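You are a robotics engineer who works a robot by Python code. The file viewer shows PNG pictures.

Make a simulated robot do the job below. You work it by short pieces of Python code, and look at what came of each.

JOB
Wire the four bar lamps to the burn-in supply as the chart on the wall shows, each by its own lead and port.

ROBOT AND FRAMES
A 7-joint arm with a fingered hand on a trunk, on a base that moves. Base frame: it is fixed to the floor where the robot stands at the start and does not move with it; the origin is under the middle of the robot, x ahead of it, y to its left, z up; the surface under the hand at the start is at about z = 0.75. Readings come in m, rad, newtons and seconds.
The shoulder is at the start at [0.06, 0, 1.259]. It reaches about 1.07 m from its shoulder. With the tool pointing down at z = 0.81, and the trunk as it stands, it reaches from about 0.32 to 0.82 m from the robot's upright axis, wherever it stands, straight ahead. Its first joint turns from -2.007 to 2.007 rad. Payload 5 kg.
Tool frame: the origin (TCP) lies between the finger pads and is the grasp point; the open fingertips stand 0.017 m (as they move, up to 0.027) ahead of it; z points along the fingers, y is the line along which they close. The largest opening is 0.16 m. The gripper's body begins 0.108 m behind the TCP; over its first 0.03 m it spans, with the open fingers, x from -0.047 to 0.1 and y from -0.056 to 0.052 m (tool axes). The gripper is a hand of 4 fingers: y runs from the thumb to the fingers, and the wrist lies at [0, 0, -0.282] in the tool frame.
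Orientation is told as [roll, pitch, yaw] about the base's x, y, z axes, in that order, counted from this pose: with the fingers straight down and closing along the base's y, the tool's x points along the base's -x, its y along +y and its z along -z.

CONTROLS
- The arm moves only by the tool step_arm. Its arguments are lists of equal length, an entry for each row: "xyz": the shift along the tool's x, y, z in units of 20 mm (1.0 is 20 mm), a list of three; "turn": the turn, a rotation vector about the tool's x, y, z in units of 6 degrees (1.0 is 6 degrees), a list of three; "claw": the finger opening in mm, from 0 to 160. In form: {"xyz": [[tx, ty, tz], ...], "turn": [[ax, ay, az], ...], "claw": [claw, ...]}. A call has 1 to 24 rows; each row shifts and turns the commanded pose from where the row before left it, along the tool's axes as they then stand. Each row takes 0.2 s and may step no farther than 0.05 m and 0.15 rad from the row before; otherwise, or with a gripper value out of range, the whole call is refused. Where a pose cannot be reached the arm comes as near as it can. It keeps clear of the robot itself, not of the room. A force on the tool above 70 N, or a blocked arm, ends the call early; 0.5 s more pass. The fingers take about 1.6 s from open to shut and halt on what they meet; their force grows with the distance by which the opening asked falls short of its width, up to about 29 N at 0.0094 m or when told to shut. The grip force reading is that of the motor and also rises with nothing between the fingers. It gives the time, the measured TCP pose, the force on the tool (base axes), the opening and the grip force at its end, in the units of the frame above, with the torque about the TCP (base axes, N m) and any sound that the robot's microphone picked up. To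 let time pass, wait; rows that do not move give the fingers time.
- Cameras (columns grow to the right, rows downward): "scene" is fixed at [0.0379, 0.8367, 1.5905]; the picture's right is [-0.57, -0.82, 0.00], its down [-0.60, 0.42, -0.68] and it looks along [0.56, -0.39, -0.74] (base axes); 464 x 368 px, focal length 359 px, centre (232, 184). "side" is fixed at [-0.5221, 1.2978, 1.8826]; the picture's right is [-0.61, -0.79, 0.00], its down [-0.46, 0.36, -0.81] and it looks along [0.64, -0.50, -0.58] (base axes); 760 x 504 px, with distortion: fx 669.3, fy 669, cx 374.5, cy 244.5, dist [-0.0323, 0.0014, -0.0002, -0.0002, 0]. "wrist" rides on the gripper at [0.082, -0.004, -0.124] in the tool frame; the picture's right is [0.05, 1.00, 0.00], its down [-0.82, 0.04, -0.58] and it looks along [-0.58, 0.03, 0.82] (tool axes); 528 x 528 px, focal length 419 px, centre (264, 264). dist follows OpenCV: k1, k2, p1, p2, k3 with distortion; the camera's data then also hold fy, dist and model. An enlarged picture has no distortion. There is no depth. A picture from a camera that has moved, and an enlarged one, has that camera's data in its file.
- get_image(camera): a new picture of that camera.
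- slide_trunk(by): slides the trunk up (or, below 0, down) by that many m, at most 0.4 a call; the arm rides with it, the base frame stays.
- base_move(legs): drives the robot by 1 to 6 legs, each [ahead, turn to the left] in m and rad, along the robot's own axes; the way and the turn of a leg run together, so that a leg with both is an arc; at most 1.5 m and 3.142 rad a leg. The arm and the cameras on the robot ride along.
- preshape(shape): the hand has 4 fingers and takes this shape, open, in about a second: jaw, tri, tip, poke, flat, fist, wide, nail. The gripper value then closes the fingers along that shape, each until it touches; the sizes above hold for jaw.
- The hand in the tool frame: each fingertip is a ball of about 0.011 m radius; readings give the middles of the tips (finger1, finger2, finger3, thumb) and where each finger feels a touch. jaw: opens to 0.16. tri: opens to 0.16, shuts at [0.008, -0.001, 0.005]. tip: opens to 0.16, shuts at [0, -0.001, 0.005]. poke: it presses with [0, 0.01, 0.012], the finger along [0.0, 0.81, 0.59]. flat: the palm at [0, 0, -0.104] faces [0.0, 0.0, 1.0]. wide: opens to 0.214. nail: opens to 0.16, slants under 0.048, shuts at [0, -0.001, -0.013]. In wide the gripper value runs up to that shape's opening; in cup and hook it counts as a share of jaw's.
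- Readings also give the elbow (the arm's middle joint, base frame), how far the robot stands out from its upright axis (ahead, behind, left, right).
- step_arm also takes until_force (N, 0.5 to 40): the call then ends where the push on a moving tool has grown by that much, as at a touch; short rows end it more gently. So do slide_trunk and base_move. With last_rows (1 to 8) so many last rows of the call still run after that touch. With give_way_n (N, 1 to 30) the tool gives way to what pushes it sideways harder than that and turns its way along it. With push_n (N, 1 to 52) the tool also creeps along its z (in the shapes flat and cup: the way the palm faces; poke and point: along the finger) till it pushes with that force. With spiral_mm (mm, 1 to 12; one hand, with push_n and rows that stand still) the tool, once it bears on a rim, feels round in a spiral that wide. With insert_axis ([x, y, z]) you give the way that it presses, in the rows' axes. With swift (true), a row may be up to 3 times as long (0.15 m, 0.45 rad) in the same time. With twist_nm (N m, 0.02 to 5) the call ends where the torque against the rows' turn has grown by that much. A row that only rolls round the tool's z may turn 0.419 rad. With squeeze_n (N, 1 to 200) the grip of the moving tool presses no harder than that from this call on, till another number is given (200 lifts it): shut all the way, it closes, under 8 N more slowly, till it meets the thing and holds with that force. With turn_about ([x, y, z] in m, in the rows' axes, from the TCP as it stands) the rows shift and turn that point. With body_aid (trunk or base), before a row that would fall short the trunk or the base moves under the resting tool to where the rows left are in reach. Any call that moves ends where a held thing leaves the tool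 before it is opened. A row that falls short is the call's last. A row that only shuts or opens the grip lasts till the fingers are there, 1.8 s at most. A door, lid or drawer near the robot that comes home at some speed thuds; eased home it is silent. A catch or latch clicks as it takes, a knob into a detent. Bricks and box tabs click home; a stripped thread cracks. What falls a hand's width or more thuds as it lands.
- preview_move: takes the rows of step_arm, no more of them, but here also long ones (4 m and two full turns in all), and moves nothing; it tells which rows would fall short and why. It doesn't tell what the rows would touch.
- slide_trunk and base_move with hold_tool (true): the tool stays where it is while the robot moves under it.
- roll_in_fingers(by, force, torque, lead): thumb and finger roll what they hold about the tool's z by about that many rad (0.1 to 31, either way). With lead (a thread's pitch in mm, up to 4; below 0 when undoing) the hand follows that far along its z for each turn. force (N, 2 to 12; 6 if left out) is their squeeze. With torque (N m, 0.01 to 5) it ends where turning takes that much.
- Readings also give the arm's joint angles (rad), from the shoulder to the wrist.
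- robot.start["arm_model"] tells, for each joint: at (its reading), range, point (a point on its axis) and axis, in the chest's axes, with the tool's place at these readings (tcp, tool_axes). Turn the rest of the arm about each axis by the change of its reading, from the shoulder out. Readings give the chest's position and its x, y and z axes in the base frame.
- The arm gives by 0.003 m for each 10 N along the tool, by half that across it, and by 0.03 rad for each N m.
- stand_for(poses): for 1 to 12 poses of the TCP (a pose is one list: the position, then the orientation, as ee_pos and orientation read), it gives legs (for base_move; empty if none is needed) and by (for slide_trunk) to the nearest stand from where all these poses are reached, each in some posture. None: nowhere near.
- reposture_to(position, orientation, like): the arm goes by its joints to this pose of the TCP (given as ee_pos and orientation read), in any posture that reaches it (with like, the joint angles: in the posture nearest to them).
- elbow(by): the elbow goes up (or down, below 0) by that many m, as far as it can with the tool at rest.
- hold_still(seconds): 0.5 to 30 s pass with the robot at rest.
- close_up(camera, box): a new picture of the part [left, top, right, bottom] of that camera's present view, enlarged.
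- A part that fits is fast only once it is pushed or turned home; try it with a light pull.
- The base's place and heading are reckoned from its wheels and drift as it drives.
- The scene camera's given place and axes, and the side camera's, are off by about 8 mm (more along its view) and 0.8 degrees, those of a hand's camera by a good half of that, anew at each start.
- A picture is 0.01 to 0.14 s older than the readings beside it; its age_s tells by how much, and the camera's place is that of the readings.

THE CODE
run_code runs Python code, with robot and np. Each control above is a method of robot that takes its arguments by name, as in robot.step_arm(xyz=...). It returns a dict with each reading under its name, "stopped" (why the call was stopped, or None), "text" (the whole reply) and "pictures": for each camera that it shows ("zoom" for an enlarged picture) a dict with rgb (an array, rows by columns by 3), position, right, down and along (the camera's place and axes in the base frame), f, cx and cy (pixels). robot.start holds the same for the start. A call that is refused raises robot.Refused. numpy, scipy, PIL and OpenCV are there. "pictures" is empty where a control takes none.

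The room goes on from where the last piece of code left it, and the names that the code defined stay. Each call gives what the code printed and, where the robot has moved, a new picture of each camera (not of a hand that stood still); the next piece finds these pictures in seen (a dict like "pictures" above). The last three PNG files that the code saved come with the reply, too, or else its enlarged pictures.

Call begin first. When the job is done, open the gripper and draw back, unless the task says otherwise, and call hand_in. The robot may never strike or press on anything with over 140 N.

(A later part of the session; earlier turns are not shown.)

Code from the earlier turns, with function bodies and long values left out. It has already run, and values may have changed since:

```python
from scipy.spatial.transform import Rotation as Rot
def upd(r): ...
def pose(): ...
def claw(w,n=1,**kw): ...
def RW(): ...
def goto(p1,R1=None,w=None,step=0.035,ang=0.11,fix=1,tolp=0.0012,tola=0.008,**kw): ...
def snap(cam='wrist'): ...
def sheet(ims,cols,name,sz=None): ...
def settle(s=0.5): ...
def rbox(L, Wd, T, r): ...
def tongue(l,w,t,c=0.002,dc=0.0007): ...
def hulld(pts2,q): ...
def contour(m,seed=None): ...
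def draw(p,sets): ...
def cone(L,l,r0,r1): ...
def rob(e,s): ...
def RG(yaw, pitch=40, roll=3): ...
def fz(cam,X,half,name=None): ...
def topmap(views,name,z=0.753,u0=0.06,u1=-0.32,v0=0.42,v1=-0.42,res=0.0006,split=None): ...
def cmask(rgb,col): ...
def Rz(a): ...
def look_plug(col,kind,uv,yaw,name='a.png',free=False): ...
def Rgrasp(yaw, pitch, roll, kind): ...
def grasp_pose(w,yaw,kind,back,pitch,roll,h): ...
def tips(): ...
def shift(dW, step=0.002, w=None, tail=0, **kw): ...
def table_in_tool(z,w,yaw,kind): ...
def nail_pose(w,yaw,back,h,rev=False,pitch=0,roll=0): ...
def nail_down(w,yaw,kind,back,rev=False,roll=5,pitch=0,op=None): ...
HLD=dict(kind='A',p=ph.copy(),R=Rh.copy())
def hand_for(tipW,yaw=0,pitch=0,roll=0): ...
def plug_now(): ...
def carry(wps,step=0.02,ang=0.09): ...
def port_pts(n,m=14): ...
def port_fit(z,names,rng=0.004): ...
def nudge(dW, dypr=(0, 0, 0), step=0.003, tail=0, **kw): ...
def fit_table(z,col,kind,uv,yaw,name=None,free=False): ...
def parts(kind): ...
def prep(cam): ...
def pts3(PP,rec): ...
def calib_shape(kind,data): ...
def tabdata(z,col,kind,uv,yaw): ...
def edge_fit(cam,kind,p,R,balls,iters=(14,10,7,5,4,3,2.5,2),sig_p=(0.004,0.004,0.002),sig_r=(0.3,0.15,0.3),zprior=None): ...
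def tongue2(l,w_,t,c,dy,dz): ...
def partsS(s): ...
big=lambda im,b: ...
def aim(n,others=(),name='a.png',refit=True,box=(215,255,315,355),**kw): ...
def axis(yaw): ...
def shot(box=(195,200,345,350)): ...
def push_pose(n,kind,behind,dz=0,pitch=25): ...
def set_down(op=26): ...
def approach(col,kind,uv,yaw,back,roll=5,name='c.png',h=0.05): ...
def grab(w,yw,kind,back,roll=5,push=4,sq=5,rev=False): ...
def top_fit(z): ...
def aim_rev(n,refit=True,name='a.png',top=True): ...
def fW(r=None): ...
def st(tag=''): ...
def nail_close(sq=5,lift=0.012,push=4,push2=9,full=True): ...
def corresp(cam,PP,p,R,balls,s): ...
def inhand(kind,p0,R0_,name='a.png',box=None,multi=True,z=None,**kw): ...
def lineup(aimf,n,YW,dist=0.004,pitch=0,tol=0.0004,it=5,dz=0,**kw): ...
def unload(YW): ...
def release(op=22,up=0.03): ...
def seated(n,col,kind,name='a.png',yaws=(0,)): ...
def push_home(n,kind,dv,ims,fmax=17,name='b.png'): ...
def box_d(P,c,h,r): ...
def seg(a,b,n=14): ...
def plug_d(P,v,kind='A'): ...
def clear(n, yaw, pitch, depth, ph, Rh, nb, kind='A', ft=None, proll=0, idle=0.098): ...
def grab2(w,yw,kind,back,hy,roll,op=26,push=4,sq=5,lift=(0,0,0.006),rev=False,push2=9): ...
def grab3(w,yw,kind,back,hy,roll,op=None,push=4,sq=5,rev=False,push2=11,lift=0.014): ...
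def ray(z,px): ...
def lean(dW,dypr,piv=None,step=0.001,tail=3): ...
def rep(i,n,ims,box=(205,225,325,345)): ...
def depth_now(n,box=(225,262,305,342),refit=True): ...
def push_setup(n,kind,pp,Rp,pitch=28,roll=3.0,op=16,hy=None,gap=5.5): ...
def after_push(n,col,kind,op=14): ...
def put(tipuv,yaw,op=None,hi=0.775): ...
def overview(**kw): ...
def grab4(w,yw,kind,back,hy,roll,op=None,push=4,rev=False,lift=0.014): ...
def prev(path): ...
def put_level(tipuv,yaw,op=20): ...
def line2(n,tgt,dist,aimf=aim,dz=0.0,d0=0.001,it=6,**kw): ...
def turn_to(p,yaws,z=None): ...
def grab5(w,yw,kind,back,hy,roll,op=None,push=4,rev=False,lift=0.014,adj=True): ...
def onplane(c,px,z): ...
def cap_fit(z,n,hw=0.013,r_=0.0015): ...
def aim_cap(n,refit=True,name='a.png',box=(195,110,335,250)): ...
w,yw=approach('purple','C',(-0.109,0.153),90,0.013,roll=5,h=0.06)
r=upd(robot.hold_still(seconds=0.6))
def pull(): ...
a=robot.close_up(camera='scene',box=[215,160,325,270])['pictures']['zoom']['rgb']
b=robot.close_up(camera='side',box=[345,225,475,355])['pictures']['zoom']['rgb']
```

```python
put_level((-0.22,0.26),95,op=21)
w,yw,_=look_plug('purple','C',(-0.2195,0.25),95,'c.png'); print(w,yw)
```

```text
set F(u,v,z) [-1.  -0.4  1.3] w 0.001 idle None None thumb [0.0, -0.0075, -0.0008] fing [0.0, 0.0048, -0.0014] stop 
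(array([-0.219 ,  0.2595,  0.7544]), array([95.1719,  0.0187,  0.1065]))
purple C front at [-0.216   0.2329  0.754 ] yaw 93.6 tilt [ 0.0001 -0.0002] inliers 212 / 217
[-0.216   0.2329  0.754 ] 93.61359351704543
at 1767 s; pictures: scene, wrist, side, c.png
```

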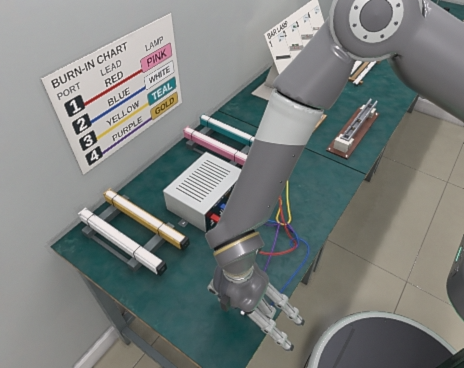

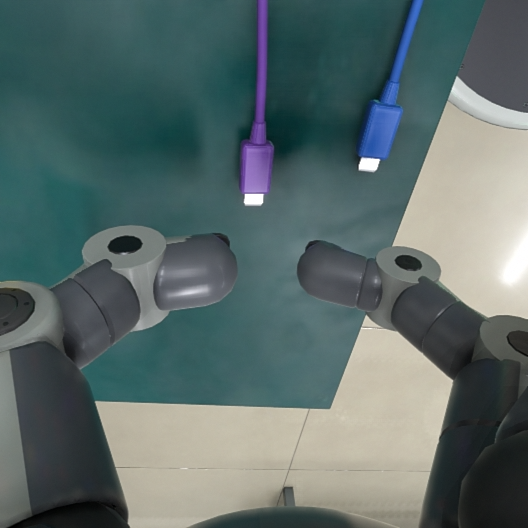

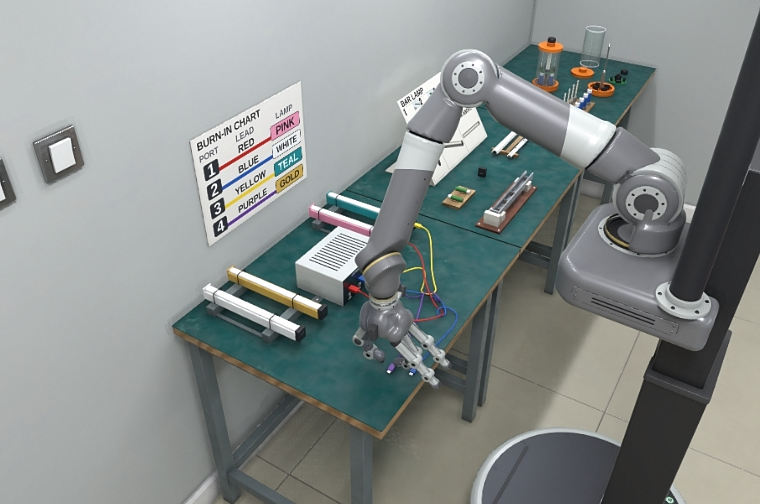

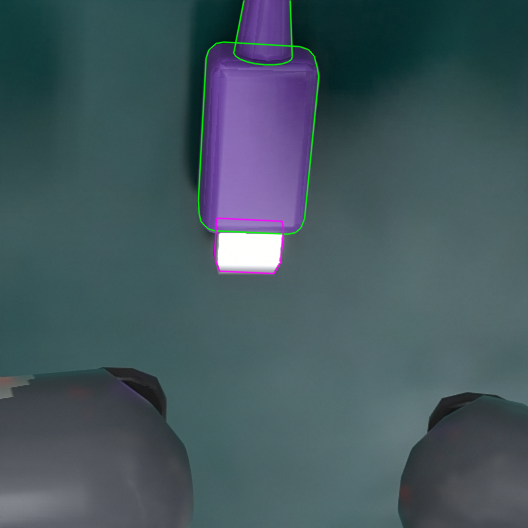

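```python
grab5(w,yw,'C',0.0182,yw,0.8,op=19)
```

```text
hover F(u,v,z) [ 0.2  0.9 -0.6] w 0.0192 idle None None thumb None fing None  
t 1774.4 stop None p [0.3147, 0.5946, 0.7492] o [0.018, -0.003, 1.997] F [-0.8, 0.1, 2.3] T [-0.07, 0.04, 0.02] w 0.0198 gf 0.0
    mean force : [0.37, 0.13, 0.98]
    touch : [None, [0.0002, 0.0445, -0.0076], None, None]
table in tool [-16.7623  -2.6271  -4.5398]
in hand: front [-17.1  -2.9  -5.2] tip [-23.5  -2.9  -5.2] y,p(down+),r(left up+) [-0.4 -0.5 -6.9] cost 0.08
height of a lying plug in tool -4.8
pinch spot in tool [ 1.1237 -2.7222 -5.0364]
closed 0.7481 F(u,v,z) [-0.3  0.5  5.2] w 0.01 idle None None thumb [0.0006, -0.0069, -0.0113] fing [0.0016, 0.0401, -0.0083]  
12 N 0.7484 gf 5 F(u,v,z) [-0.9  0.3  4.8] w 0.0089 idle None None thumb [0.0003, -0.0071, -0.0121] fing [-0.0005, 0.0062, -0.0084]  
full 0.7484 gf 5 F(u,v,z) [-0.8  0.5  4.8] w 0.0089 idle None None thumb [-0.0004, -0.0063, -0.0122] fing [0.0, 0.0065, -0.0085]  
lifted gf 13 F(u,v,z) [ 0.  -0.3  0.1] w 0.0038 idle None None thumb [-0.0003, -0.0059, -0.0055] fing [-0.0012, 0.0051, -0.0022]  
in hand: front [-17.6  -0.9  -4. ] tip [-24.   -1.   -4.1] y,p(down+),r(left up+) [ -0.1  -1.1 -38.9] cost 0.08
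[[ 0.0305  0.0937  0.0043]
 [-0.0004  0.0122 -0.0112]
 [-0.0301  0.103   0.0018]
 [-0.0002 -0.0154 -0.0145]]
at 1785 s; pictures: scene, wrist, side, a.png
```

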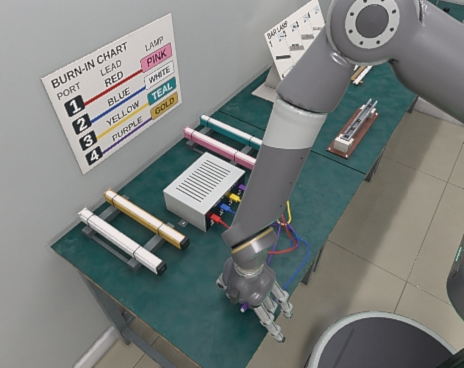

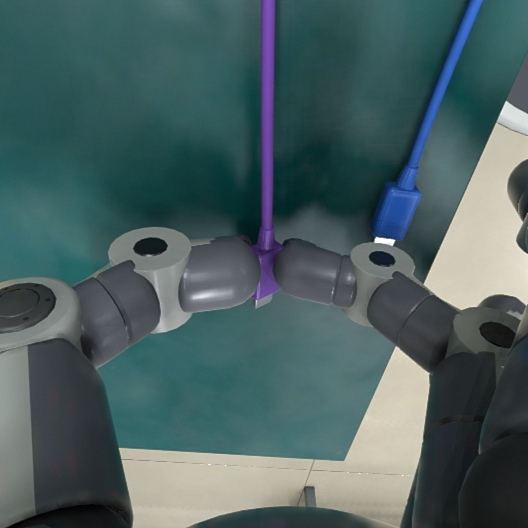

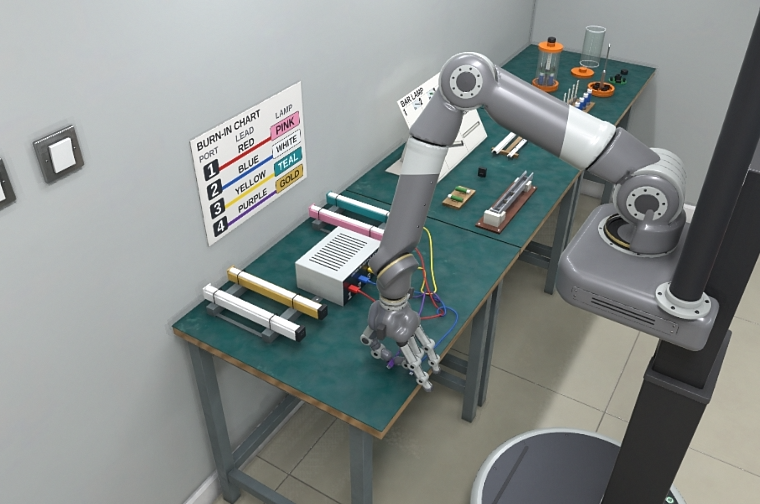

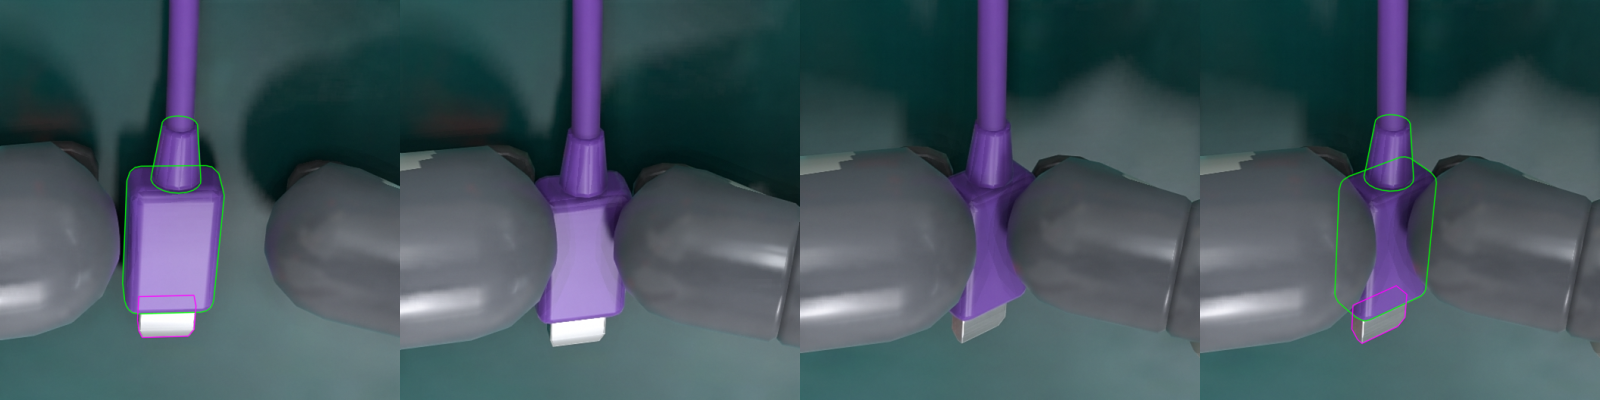

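```python
r=shift([0.0,0.016,-0.008],0.003,tail=0); 
r=shift([0,0,-0.014],0.00075,until_force=2.5); st('set %.4f'%pose()[0][2]); ims=[shot(HLD['box'])]
assert pose()[0][2]<0.756
r=claw(20,4); ims.append(shot(HLD['box'])); r=shift([0,0,0.04],0.006); ims.append(snap()['rgb']); sheet(ims,3,'a.png')
```

```text
set 0.7530 F(u,v,z) [-0.3 -0.6  0.2] w 0.004 idle None None thumb [0.0002, -0.0057, -0.0068] fing [-0.0001, 0.0055, -0.0023] stop
at 1794 s; pictures: scene, wrist, side, a.png
```

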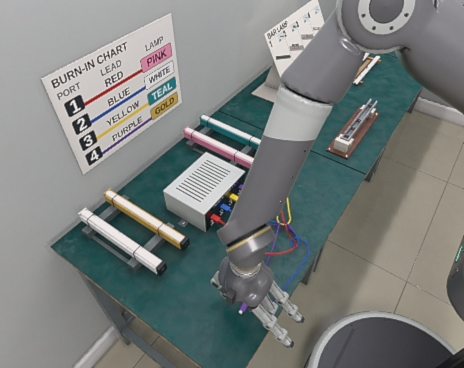

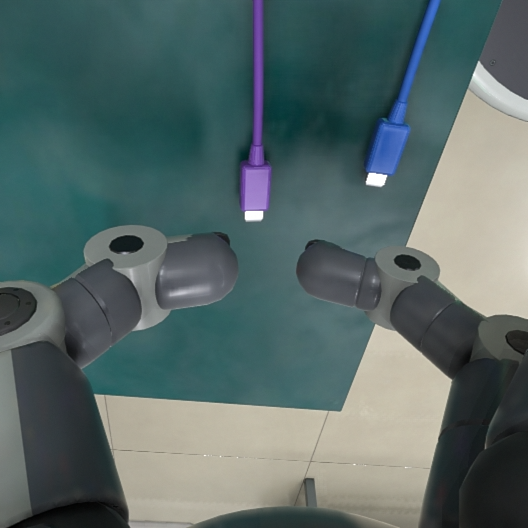

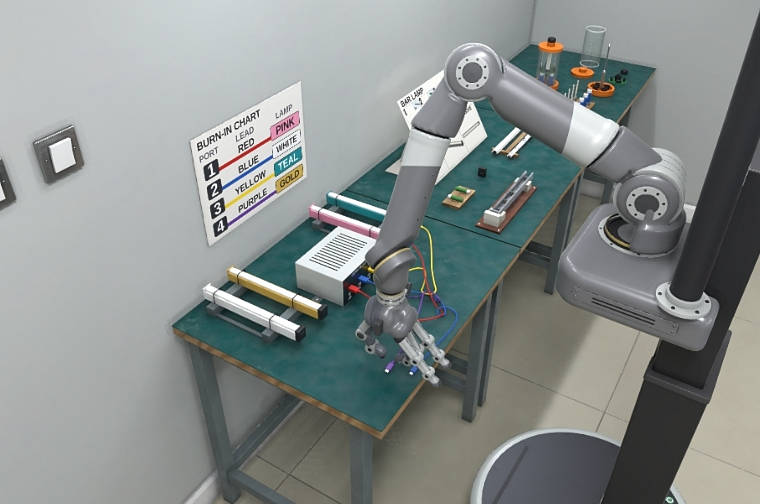

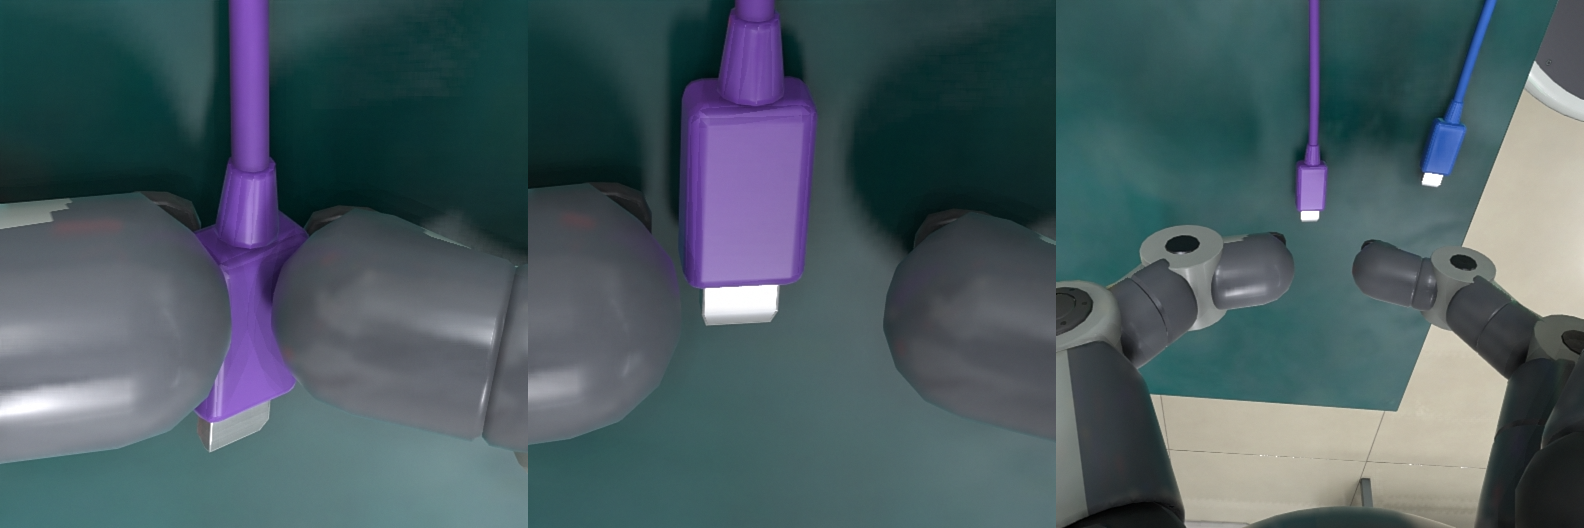

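```python
p,R=nail_pose((-0.263,0.214),90,0.011,0.045,False,0,-5); r=goto(p,R,w=22,fix=0)
w,yw,_=look_plug('blue','C',(-0.264,0.214),90,'c.png')
assert abs(yw-90)<15
c=np.array(w[:2])-0.011*axis(yw)[:2]
nail_down(c,yw,'C',0,roll=-5,op=22); st('down'); ims=[shot((195,180,345,330))]
r=claw(0,4,squeeze_n=4); st('closed'); ims.append(shot((195,180,345,330)))
r=shift([0,0,0.002],0.001); r=shift([0.002,-0.03,0],0.004,tail=1); st('slid'); ims.append(shot((195,180,345,330)))
r=shift([0,0,-0.002],0.001,tail=1); r=claw(22,4); r=shift([0,0,0.045],0.006); ims.append(snap()['rgb']); sheet(ims,4,'a.png',sz=400)
```

```text
blue C front at [-0.2623  0.2105  0.754 ] yaw 88.2 tilt [-0. -0.] inliers 210 / 227
t 1800.9 stop None p [0.2775, 0.5654, 0.7504] o [-0.088, 0.006, 1.897] F [-0.1, 1.0, 0.9] T [0.02, 0.04, -0.03] w 0.022 gf 0.0
    mean force : [0.49, 0.02, 0.34]
    touch : [None, [0.0001, 0.0233, -0.0015], None, None]
down F(u,v,z) [ 0.5 -0.2  0.3] w 0.022 idle None None thumb None fing [0.0001, 0.0233, -0.0015]  
closed F(u,v,z) [-0.1 -0.1  1. ] w 0.0072 idle None None thumb [-0.0002, -0.0078, -0.0057] fing [-0.0001, 0.0057, -0.0057]  
slid F(u,v,z) [ 0.2 -0.2  0.3] w 0.0057 idle None None thumb [0.0004, -0.0092, -0.0035] fing [0.0004, 0.0048, -0.0045]
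at 1810 s; pictures: scene, wrist, side, c.png, a.png
```

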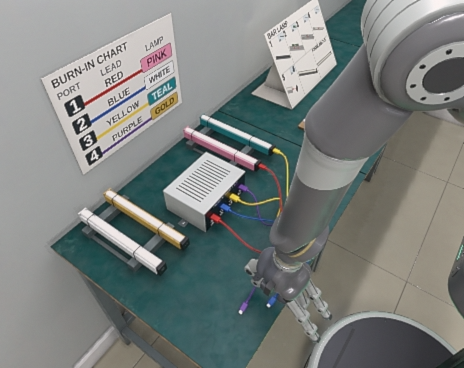

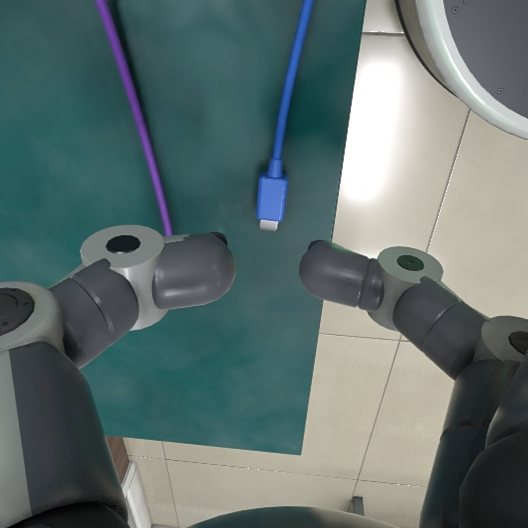

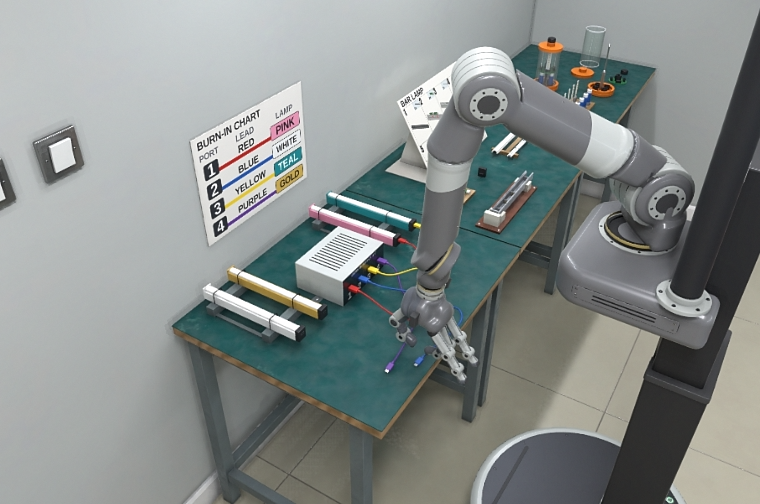

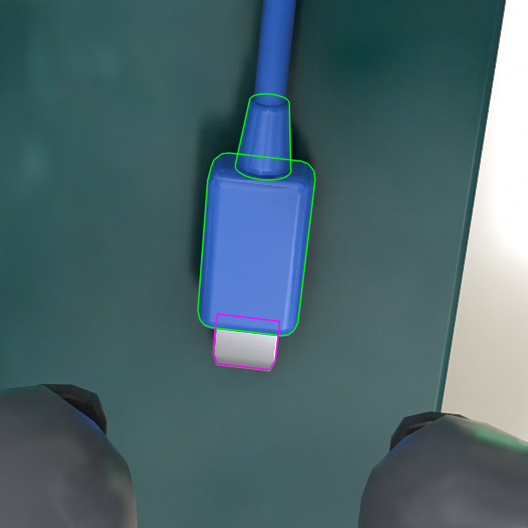

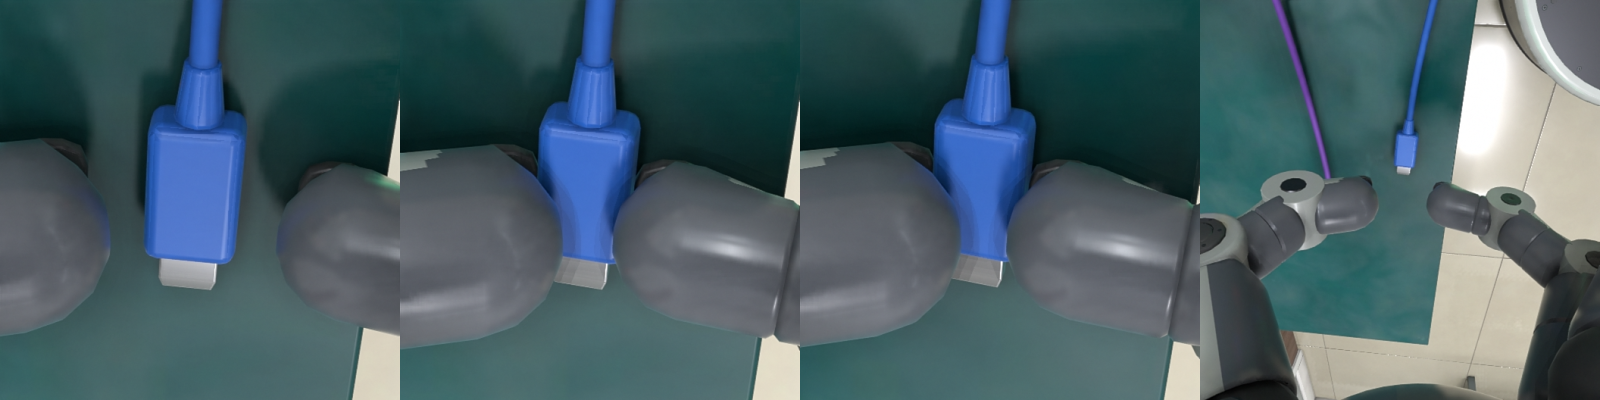

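```python
w,yw=approach('purple','C',(-0.2155,0.237),94,0.018,roll=0.3,h=0.05)
assert abs(yw-94)<12
grab5(w,yw,'C',0.018,yw,0.2,op=22)
```

```text
purple C front at [-0.2106  0.2326  0.754 ] yaw 94.0 tilt [ 0.     -0.0001] inliers 186 / 226
[[-0.3333  0.179   0.8134]
 [-0.2361  0.2159  0.8114]
 [-0.3395  0.2393  0.816 ]
 [-0.1872  0.2189  0.8144]]
hover F(u,v,z) [ 0.3 -1.   0.1] w 0.0223 idle None None thumb None fing None  
t 1819.6 stop None p [0.3215, 0.5978, 0.7483] o [-0.001, -0.001, 1.999] F [-0.4, -0.6, 1.0] T [0.01, -0.03, -0.03] w 0.0228 gf 0.0
    mean force : [-0.22, -0.43, 1.25]
    touch : [None, None, None, [0.0, -0.0233, -0.0002]]
table in tool [-16.9651  -0.68    -5.6113]
in hand: front [-17.9  -0.8  -6.3] tip [-24.3  -0.8  -6.3] y,p(down+),r(left up+) [-0.4 -0.7 -9.2] cost 0.07
height of a lying plug in tool -5.7
pinch spot in tool [ 0.1207 -0.6383 -6.0313]
closed 0.7477 F(u,v,z) [0.2 0.4 3.7] w 0.0101 idle None None thumb [-0.0003, -0.0115, -0.0087] fing [-0.0001, 0.0074, -0.0083]  
12 N 0.7477 gf 12 F(u,v,z) [0.3 0.  1.8] w 0.0076 idle None None thumb [0.0003, -0.008, -0.0101] fing [-0.0005, 0.0053, -0.0091]  
full 0.7481 gf 29 F(u,v,z) [0.7 0.1 2.8] w 0.0054 idle None None thumb [-0.001, -0.0085, -0.0067] fing [0.0, 0.0049, -0.0065]  
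lifted gf 29 F(u,v,z) [-0.2  0.  -0.3] w 0.0048 idle None None thumb [-0.0017, -0.008, -0.0074] fing [-0.0003, 0.005, -0.0063]  
in hand: front [-17.5  -1.7  -5.1] tip [-23.8  -1.7  -5.2] y,p(down+),r(left up+) [-0.  -1.1 -1. ] cost 0.12
[[ 0.0295  0.0941  0.0054]
 [-0.0001  0.0117 -0.012 ]
 [-0.0311  0.094   0.0051]
 [-0.0004 -0.0169 -0.014 ]]
at 1828 s; pictures: scene, wrist, side, c.png, a.png
```

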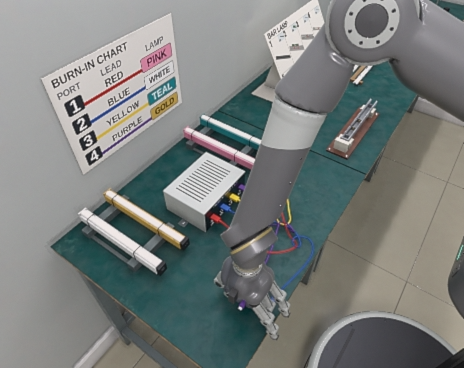

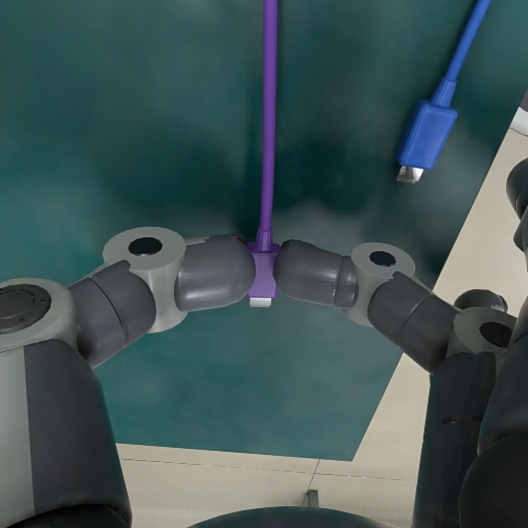

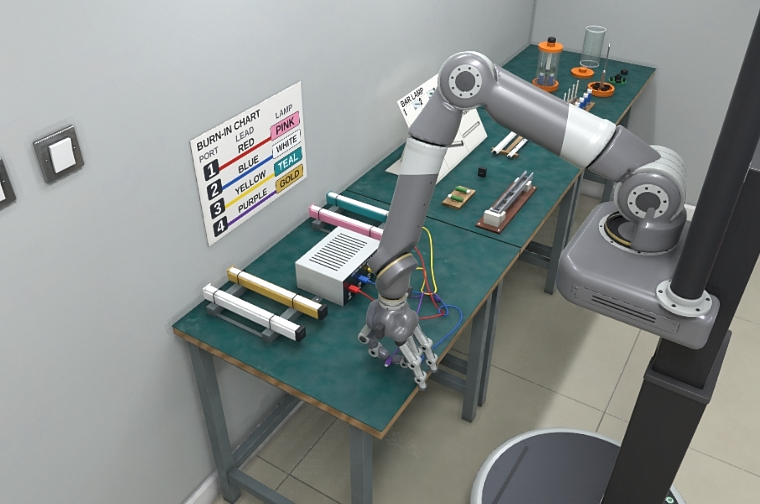

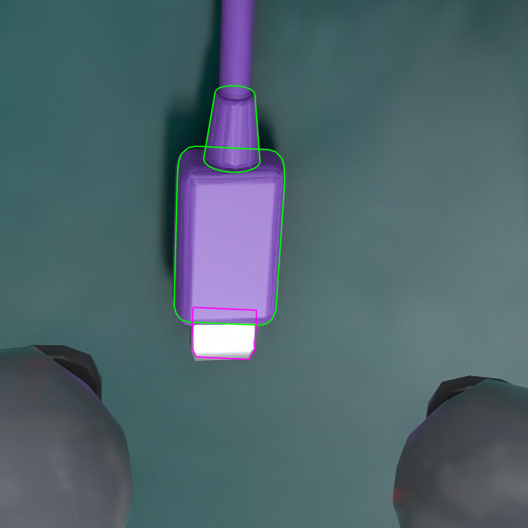

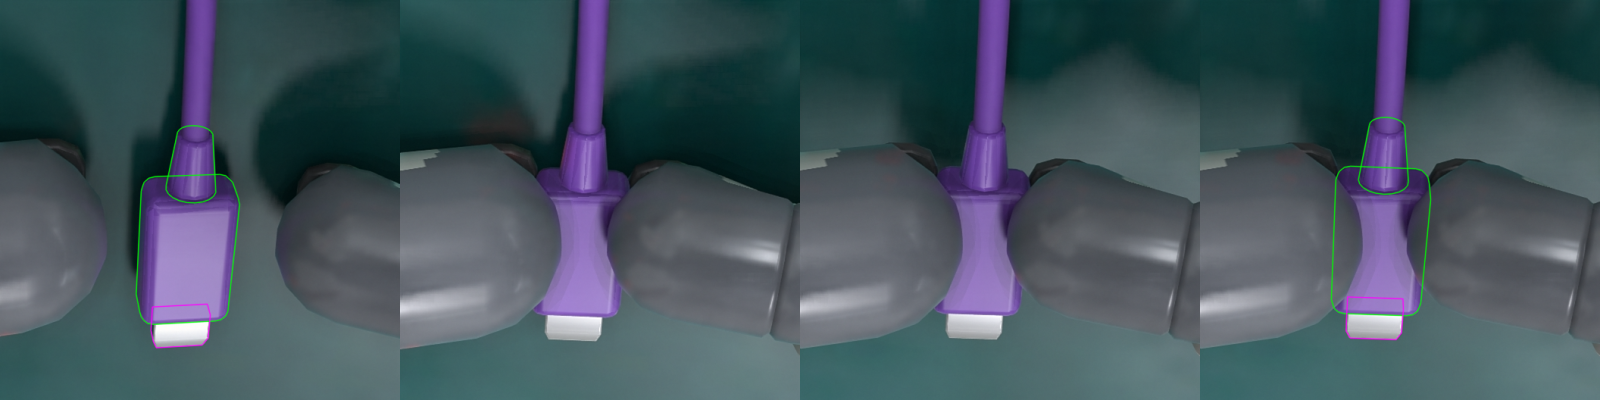

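```python
path=[((-0.20,0.232,0.787),90),((-0.15,0.222,0.79),68),((-0.09,0.198,0.795),38),((-0.045,0.170,0.797),13)]
prev(path)
ok=carry(path,step=0.015); pull(); assert ok
r=goto(*hand_for((-0.016,0.18-0.017*np.tan(np.radians(13)),0.7955),13,0,-1.5),fix=0,step=0.004); st('near')
BX=(220,255,310,345)
err,e=aim('gold',box=(215,255,315,355))
```

```text
every row is in reach
(array([-0.2011,  0.2329,  0.7867]), array([89.67  , -0.0768,  0.1692])) F [-0.1, -0.1, 0.3] w 0.0048 29.2 [-0.127  1.061  0.414  1.895 -1.127  0.513 -1.993]
(array([-0.1512,  0.2209,  0.7898]), array([67.9591,  0.095 , -0.06  ])) F [-1.2, 0.7, 0.1] w 0.0048 29.4 [-0.096  1.086  0.407  1.789 -1.005  0.562 -1.824]
(array([-0.0894,  0.1962,  0.7941]), array([38.0507, -0.1342, -0.0599])) F [-0.5, 0.4, -0.4] w 0.0048 29.3 [-0.072  1.112  0.38   1.648 -0.843  0.625 -1.56 ]
(array([-0.0455,  0.171 ,  0.7984]), array([13.1249,  0.3242,  0.0545])) F [0.0, -0.2, -0.3] w 0.0048 29.0 [-0.066  1.14   0.34   1.524 -0.714  0.693 -1.328]
  mean F(u,v,z) [ 0.01 -0.04  0.18] w 0.0048
near F(u,v,z) [-0.  -0.1 -0.1] w 0.0048 idle None None thumb [-0.0003, -0.0082, -0.0076] fing [0.0002, 0.0047, -0.0047]  
in hand: front [-16.8  -1.8  -5.8] tip [-23.2  -1.8  -5.9] y,p(down+),r(left up+) [-0.  -1.1 -1. ] cost 0.16
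port shift [ 0.3  0.8 -0.1] score 51.5 TIP rel. port (mm) [-17.7  -4.9   1.7] ypr [12.7 -0.2 -1.4]
at 1837 s; pictures: scene, wrist, side, a.png
```

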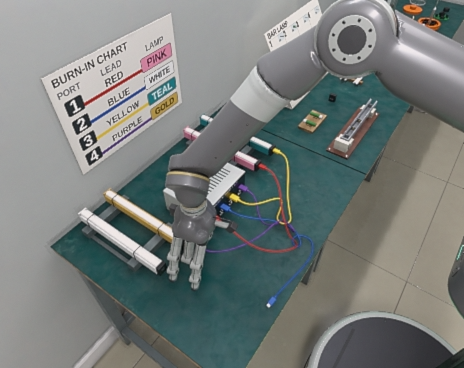

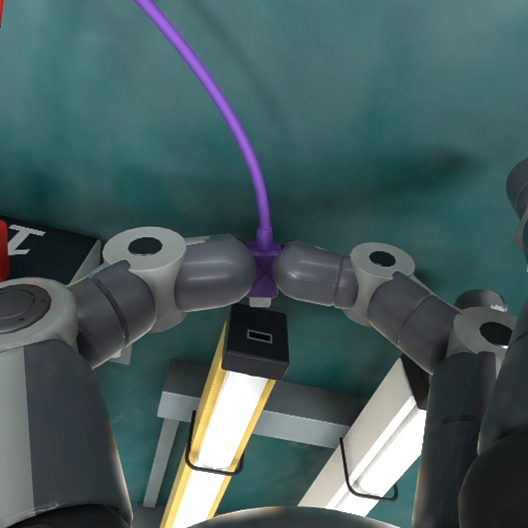

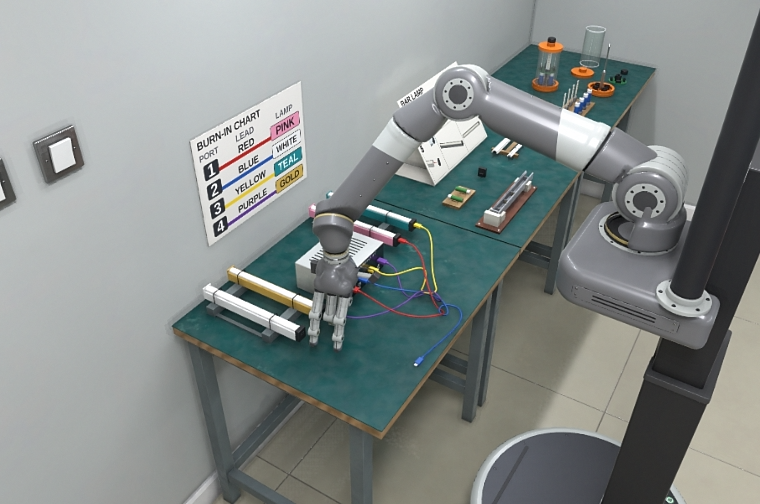

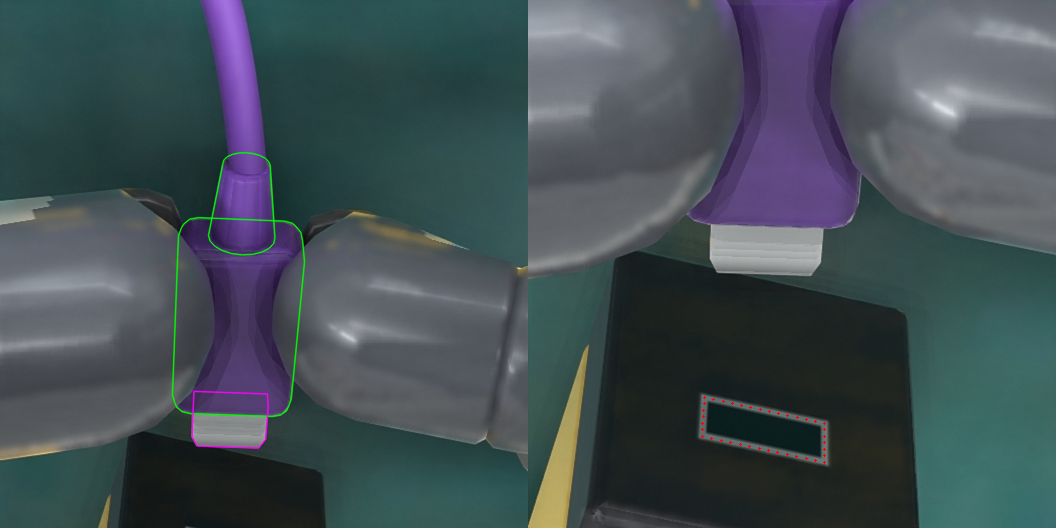

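```python
HLD['p']=np.array([-0.0173,-0.00175,-0.0053])
err,e=line2('gold',(13,-1,-1),0.003,box=BX); st('lined')
```

```text
port shift [-0.1  0.6  0.3] score 51.8 TIP rel. port (mm) [-16.7  -4.6   0.7] ypr [12.7 -0.2 -1.4]
adj F(u,v,z) [ 0.2 -0.3  0.3] w 0.0048 idle None None thumb [-0.0005, -0.0073, -0.0067] fing [-0.0005, 0.0055, -0.0042]  
port shift [ 0.1  0.2 -1.1] score 32.5 TIP rel. port (mm) [-2.7 -0.3  1.2] ypr [12.7 -1.2 -1.4]
adj F(u,v,z) [-0.1 -0.5  0. ] w 0.0038 idle None None thumb [-0.0012, -0.008, -0.0046] fing [-0.0008, 0.0049, -0.0034]  
port shift [ 0.5  0.2 -0.4] score 41.4 TIP rel. port (mm) [-3.  -1.6 -0.8] ypr [12.7 -1.1 -1.1]
adj F(u,v,z) [-0.1 -0.2 -0.4] w 0.0038 idle None None thumb [-0.001, -0.0081, -0.0068] fing [-0.0001, 0.0055, -0.0029]  
port shift [0.6 0.4 0.3] score 42.0 TIP rel. port (mm) [-2.7 -1.4 -0.3] ypr [12.7 -1.1 -1. ]
adj F(u,v,z) [ 0.1 -0.1  0.2] w 0.0038 idle None None thumb [-0.0009, -0.0076, -0.0062] fing [0.0003, 0.0047, -0.0024]  
port shift [ 0.4  1.1 -1.5] score 40.8 TIP rel. port (mm) [-3.  -0.2  0.2] ypr [12.7 -1.2 -1. ]
adj F(u,v,z) [ 0.1 -0.5 -0. ] w 0.0038 idle None None thumb [-0.0011, -0.0073, -0.005] fing [-0.0005, 0.0047, -0.0032]  
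port shift [0.7 0.  0.1] score 37.9 TIP rel. port (mm) [-1.3 -0.6 -0.2] ypr [12.7 -1.1 -1. ]
adj F(u,v,z) [-0.4 -0.2 -0.2] w 0.0038 idle None None thumb [-0.0017, -0.008, -0.0056] fing [-0.0006, 0.0056, -0.0028]  
lined F(u,v,z) [-0.4 -0.2 -0.2] w 0.0038 idle None None thumb [-0.0017, -0.008, -0.0056] fing [-0.0006, 0.0056, -0.0028]
at 1846 s; pictures: scene, wrist, side, a.png
```

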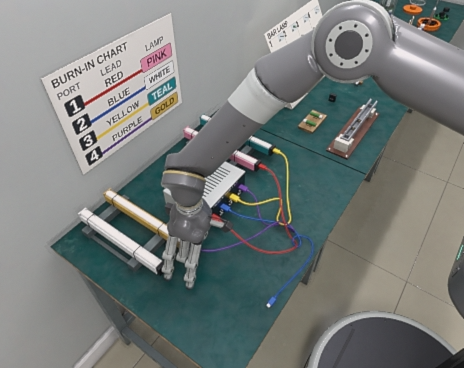

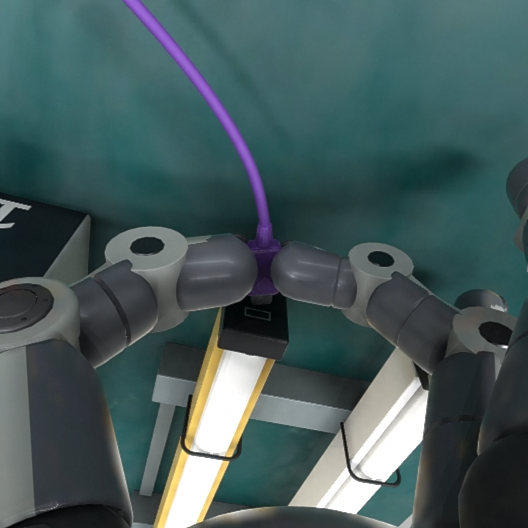

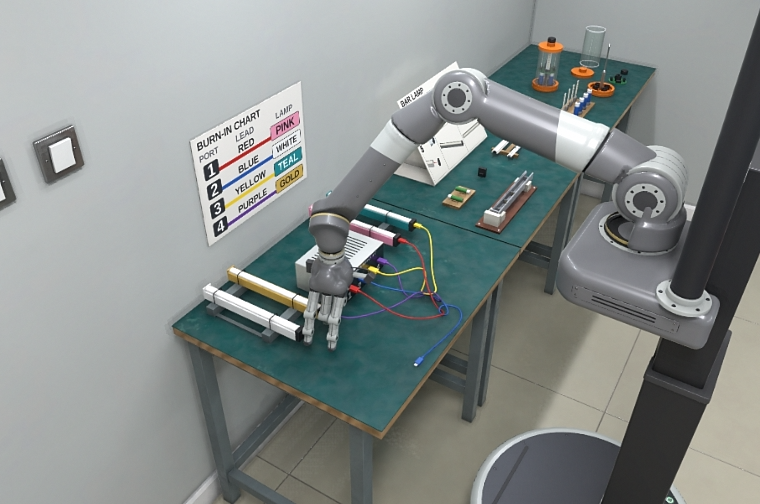

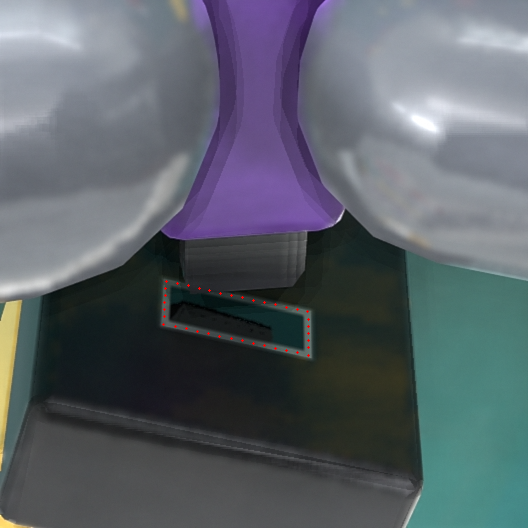

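```python
HLD['p'],HLD['R']=inhand('C',[-0.0172,-0.0018,-0.0043],HLD['R']@Rot.from_euler('x',-7,degrees=True).as_matrix(),name='b.png',multi=False)
err,e=aim('gold',refit=False,box=BX)
```

```text
in hand: front [-16.8  -1.3  -4.2] tip [-23.1  -1.2  -4.4] y,p(down+),r(left up+) [ 0.8 -1.9 -9.5] cost 0.07
port shift [ 0.4 -0.1 -1.3] score 41.4 TIP rel. port (mm) [-5.1 -0.1 -0.5] ypr [13.5 -2.  -9.5]
at 1847 s; pictures: scene, wrist, side, b.png, a.png
```

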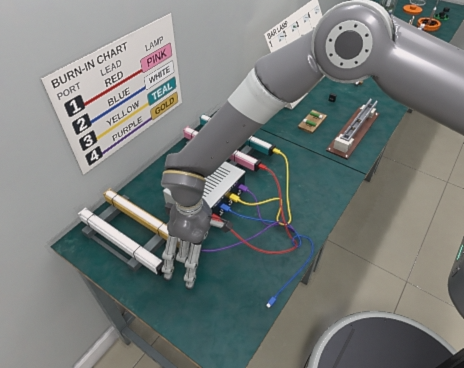

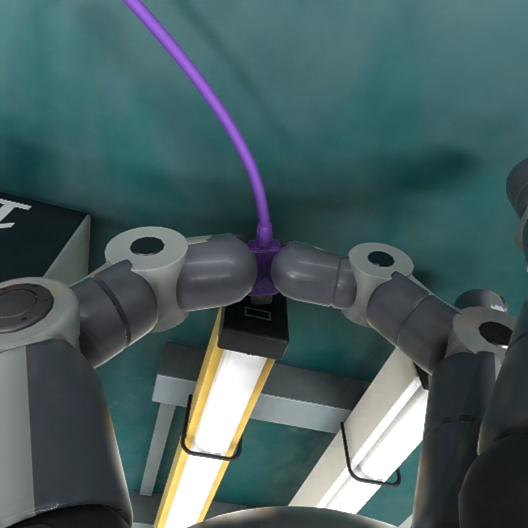

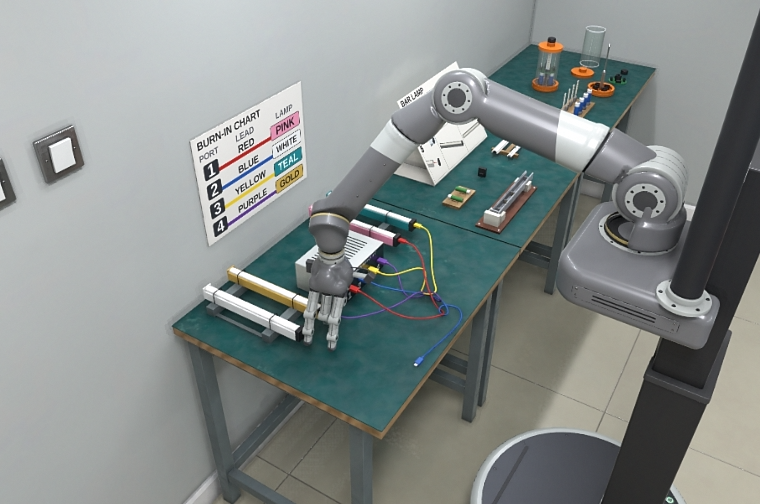

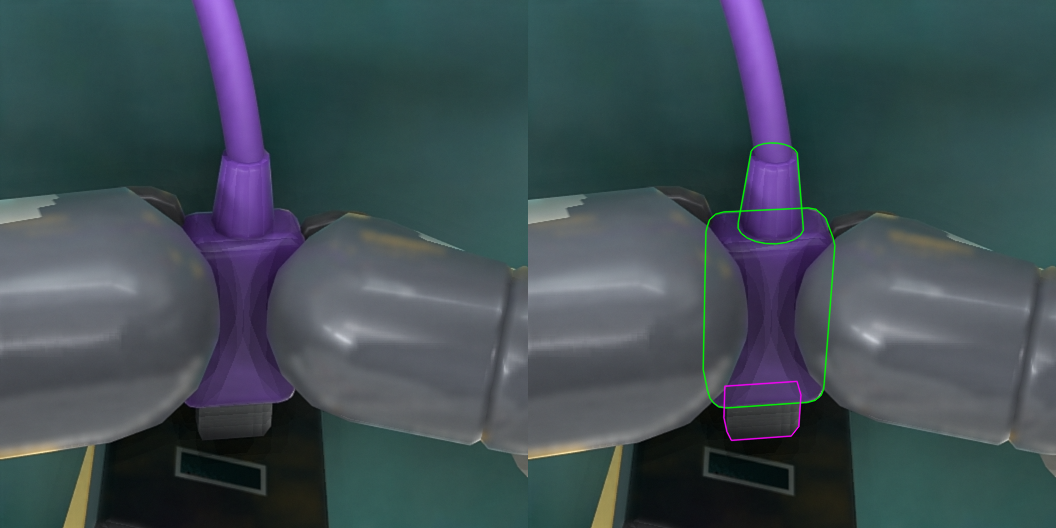

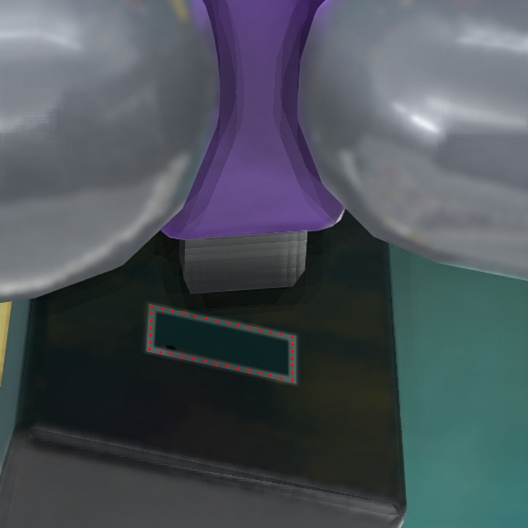

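```python
err,e=line2('gold',(13.3,-1.5,-2.2),0.003,box=BX,it=4); st('lined')
err,e=aim('gold',refit=False,box=BX)
HLD['p2'],HLD['R2']=inhand('C',HLD['p'],HLD['R'],name=None,multi=False)
```

```text
port shift [ 0.5 -0.  -1.3] score 43.4 TIP rel. port (mm) [-5.2 -0.1 -0.4] ypr [13.5 -2.  -9.5]
adj F(u,v,z) [-2.6  1.4  0.6] w 0.0038 idle None None thumb [-0.0007, -0.0079, -0.0049] fing [-0.0008, 0.005, -0.0026]  
port shift [ 0.6  0.2 -0.1] score 44.8 TIP rel. port (mm) [-4.1  0.4 -1.3] ypr [13.  -3.2 -2.5]
adj F(u,v,z) [-4.6  3.8 -0.2] w 0.0038 idle None None thumb [-0.0005, -0.0072, -0.0051] fing [-0.0008, 0.0051, -0.0028]  
port shift [ 0.7  0.4 -0.4] score 43.6 TIP rel. port (mm) [-5.1  0.1 -0.1] ypr [12.8 -1.9 -1.8]
adj F(u,v,z) [-8.1  5.  -0.3] w 0.0032 idle None None thumb [-0.0014, -0.0076, -0.0042] fing [-0.0002, 0.0061, -0.003]  
port shift [ 0.5  1.1 -0.1] score 44.8 TIP rel. port (mm) [-5.4 -0.4 -0.7] ypr [12.8 -1.2 -2.1]
adj F(u,v,z) [-12.4   6.5  -2.1] w 0.003 idle None None thumb [-0.0016, -0.007, -0.0037] fing [-0.0014, 0.0056, -0.0026]  
lined F(u,v,z) [-12.4   6.5  -2.1] w 0.003 idle None None thumb [-0.0016, -0.007, -0.0037] fing [-0.0014, 0.0056, -0.0026]  
port shift [0.7 0.9 0.2] score 45.6 TIP rel. port (mm) [-4.4 -0.5 -0.8] ypr [12.4 -1.6 -2.2]
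in hand: front [-16.9  -0.8  -3.7] tip [-23.3  -0.7  -3.9] y,p(down+),r(left up+) [  0.9  -2.  -10.9] cost 0.10
at 1855 s; pictures: scene, wrist, side, a.png
```

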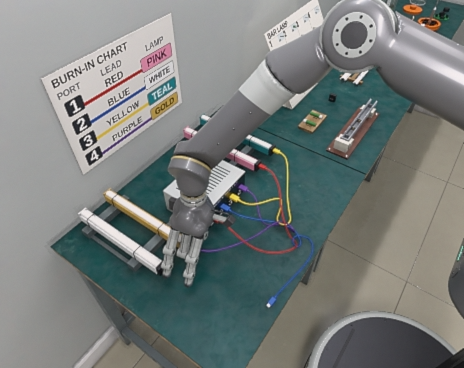

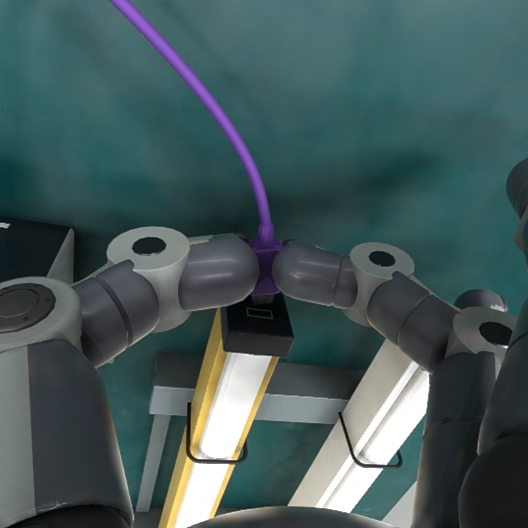

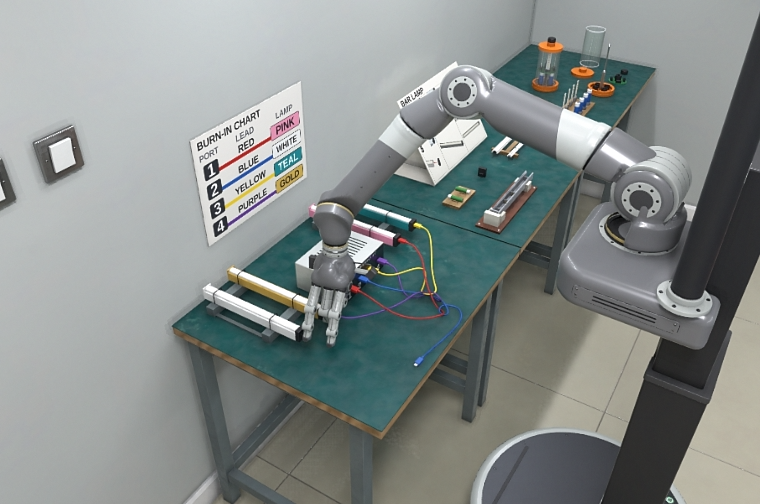

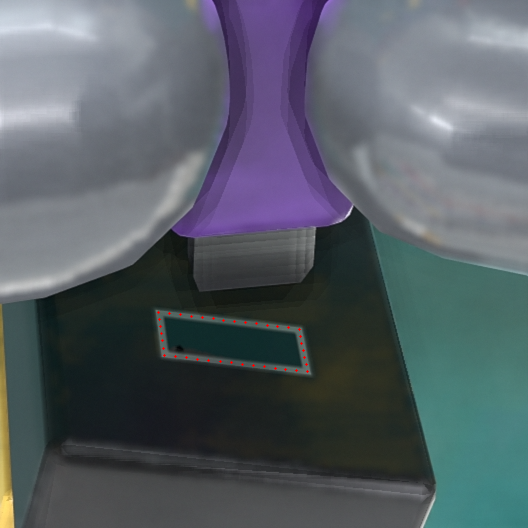

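```python
r=shift([-0.012,0.002,0],0.002,tail=1); st('back')
r=shift([-0.02,0,0],0.006); 
HLD['p'],HLD['R']=inhand('C',HLD['p2'],HLD['R2'],name='a.png',multi=False)
def carry_r(wps,roll,step=0.015):
    for t,y in wps:
        r=goto(*hand_for(t,y,0,roll),fix=0,step=step,ang=0.09); print(plug_now(),'F',r['contact_force'],'w',r['grip_width'])
        if r['stopped']: return False
    return True
ok=carry_r([((-0.085,0.195,0.778),38),((-0.15,0.222,0.776),68),((-0.212,0.24,0.776),92)],-3); pull()
for zz in (0.768,0.76):
    r=goto(*hand_for((-0.217,0.242,zz),93,0,-6),fix=0,step=0.005); assert not r['stopped']
r=shift([0,0,-0.009],0.00075,until_force=2.5); st('set'); print(plug_now()); assert plug_now()[0][2]<0.758
settle(1); r=claw(21,4); r=shift([0,0,0.04],0.006)
w,yw,_=look_plug('purple','C',(-0.216,0.233),93,'c.png')
```

```text
back F(u,v,z) [ 1.  -0.2  0.6] w 0.003 idle None None thumb [-0.001, -0.0074, -0.0041] fing [-0.0004, 0.0058, -0.0035]  
in hand: front [-17.6  -0.8  -2.8] tip [-24.   -0.7  -3.1] y,p(down+),r(left up+) [  0.8  -3.  -11.1] cost 0.16
(array([-0.0835,  0.1963,  0.776 ]), array([37.9048,  0.0968, -2.7274])) F [0.7, 0.2, -0.2] w 0.003
(array([-0.151 ,  0.222 ,  0.7779]), array([68.1753, -0.1299, -3.0723])) F [-0.1, -0.1, 0.0] w 0.003
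(array([-0.2114,  0.2385,  0.7756]), array([91.9951,  0.1545, -2.7842])) F [0.5, -0.3, -0.4] w 0.003
  mean F(u,v,z) [ 0.05 -0.17 -0.42] w 0.003
set F(u,v,z) [-0.2 -0.8  0.8] w 0.0029 idle None None thumb [-0.0012, -0.0061, -0.0039] fing [-0.0003, 0.0057, -0.0029] stop 
(array([-0.2163,  0.2423,  0.7539]), array([93.3172,  0.1832, -6.102 ]))
purple C front at [-0.2164  0.2322  0.7539] yaw 93.9 tilt [-0.  0.] inliers 212 / 223
at 1872 s; pictures: scene, wrist, side, a.png, c.png
```

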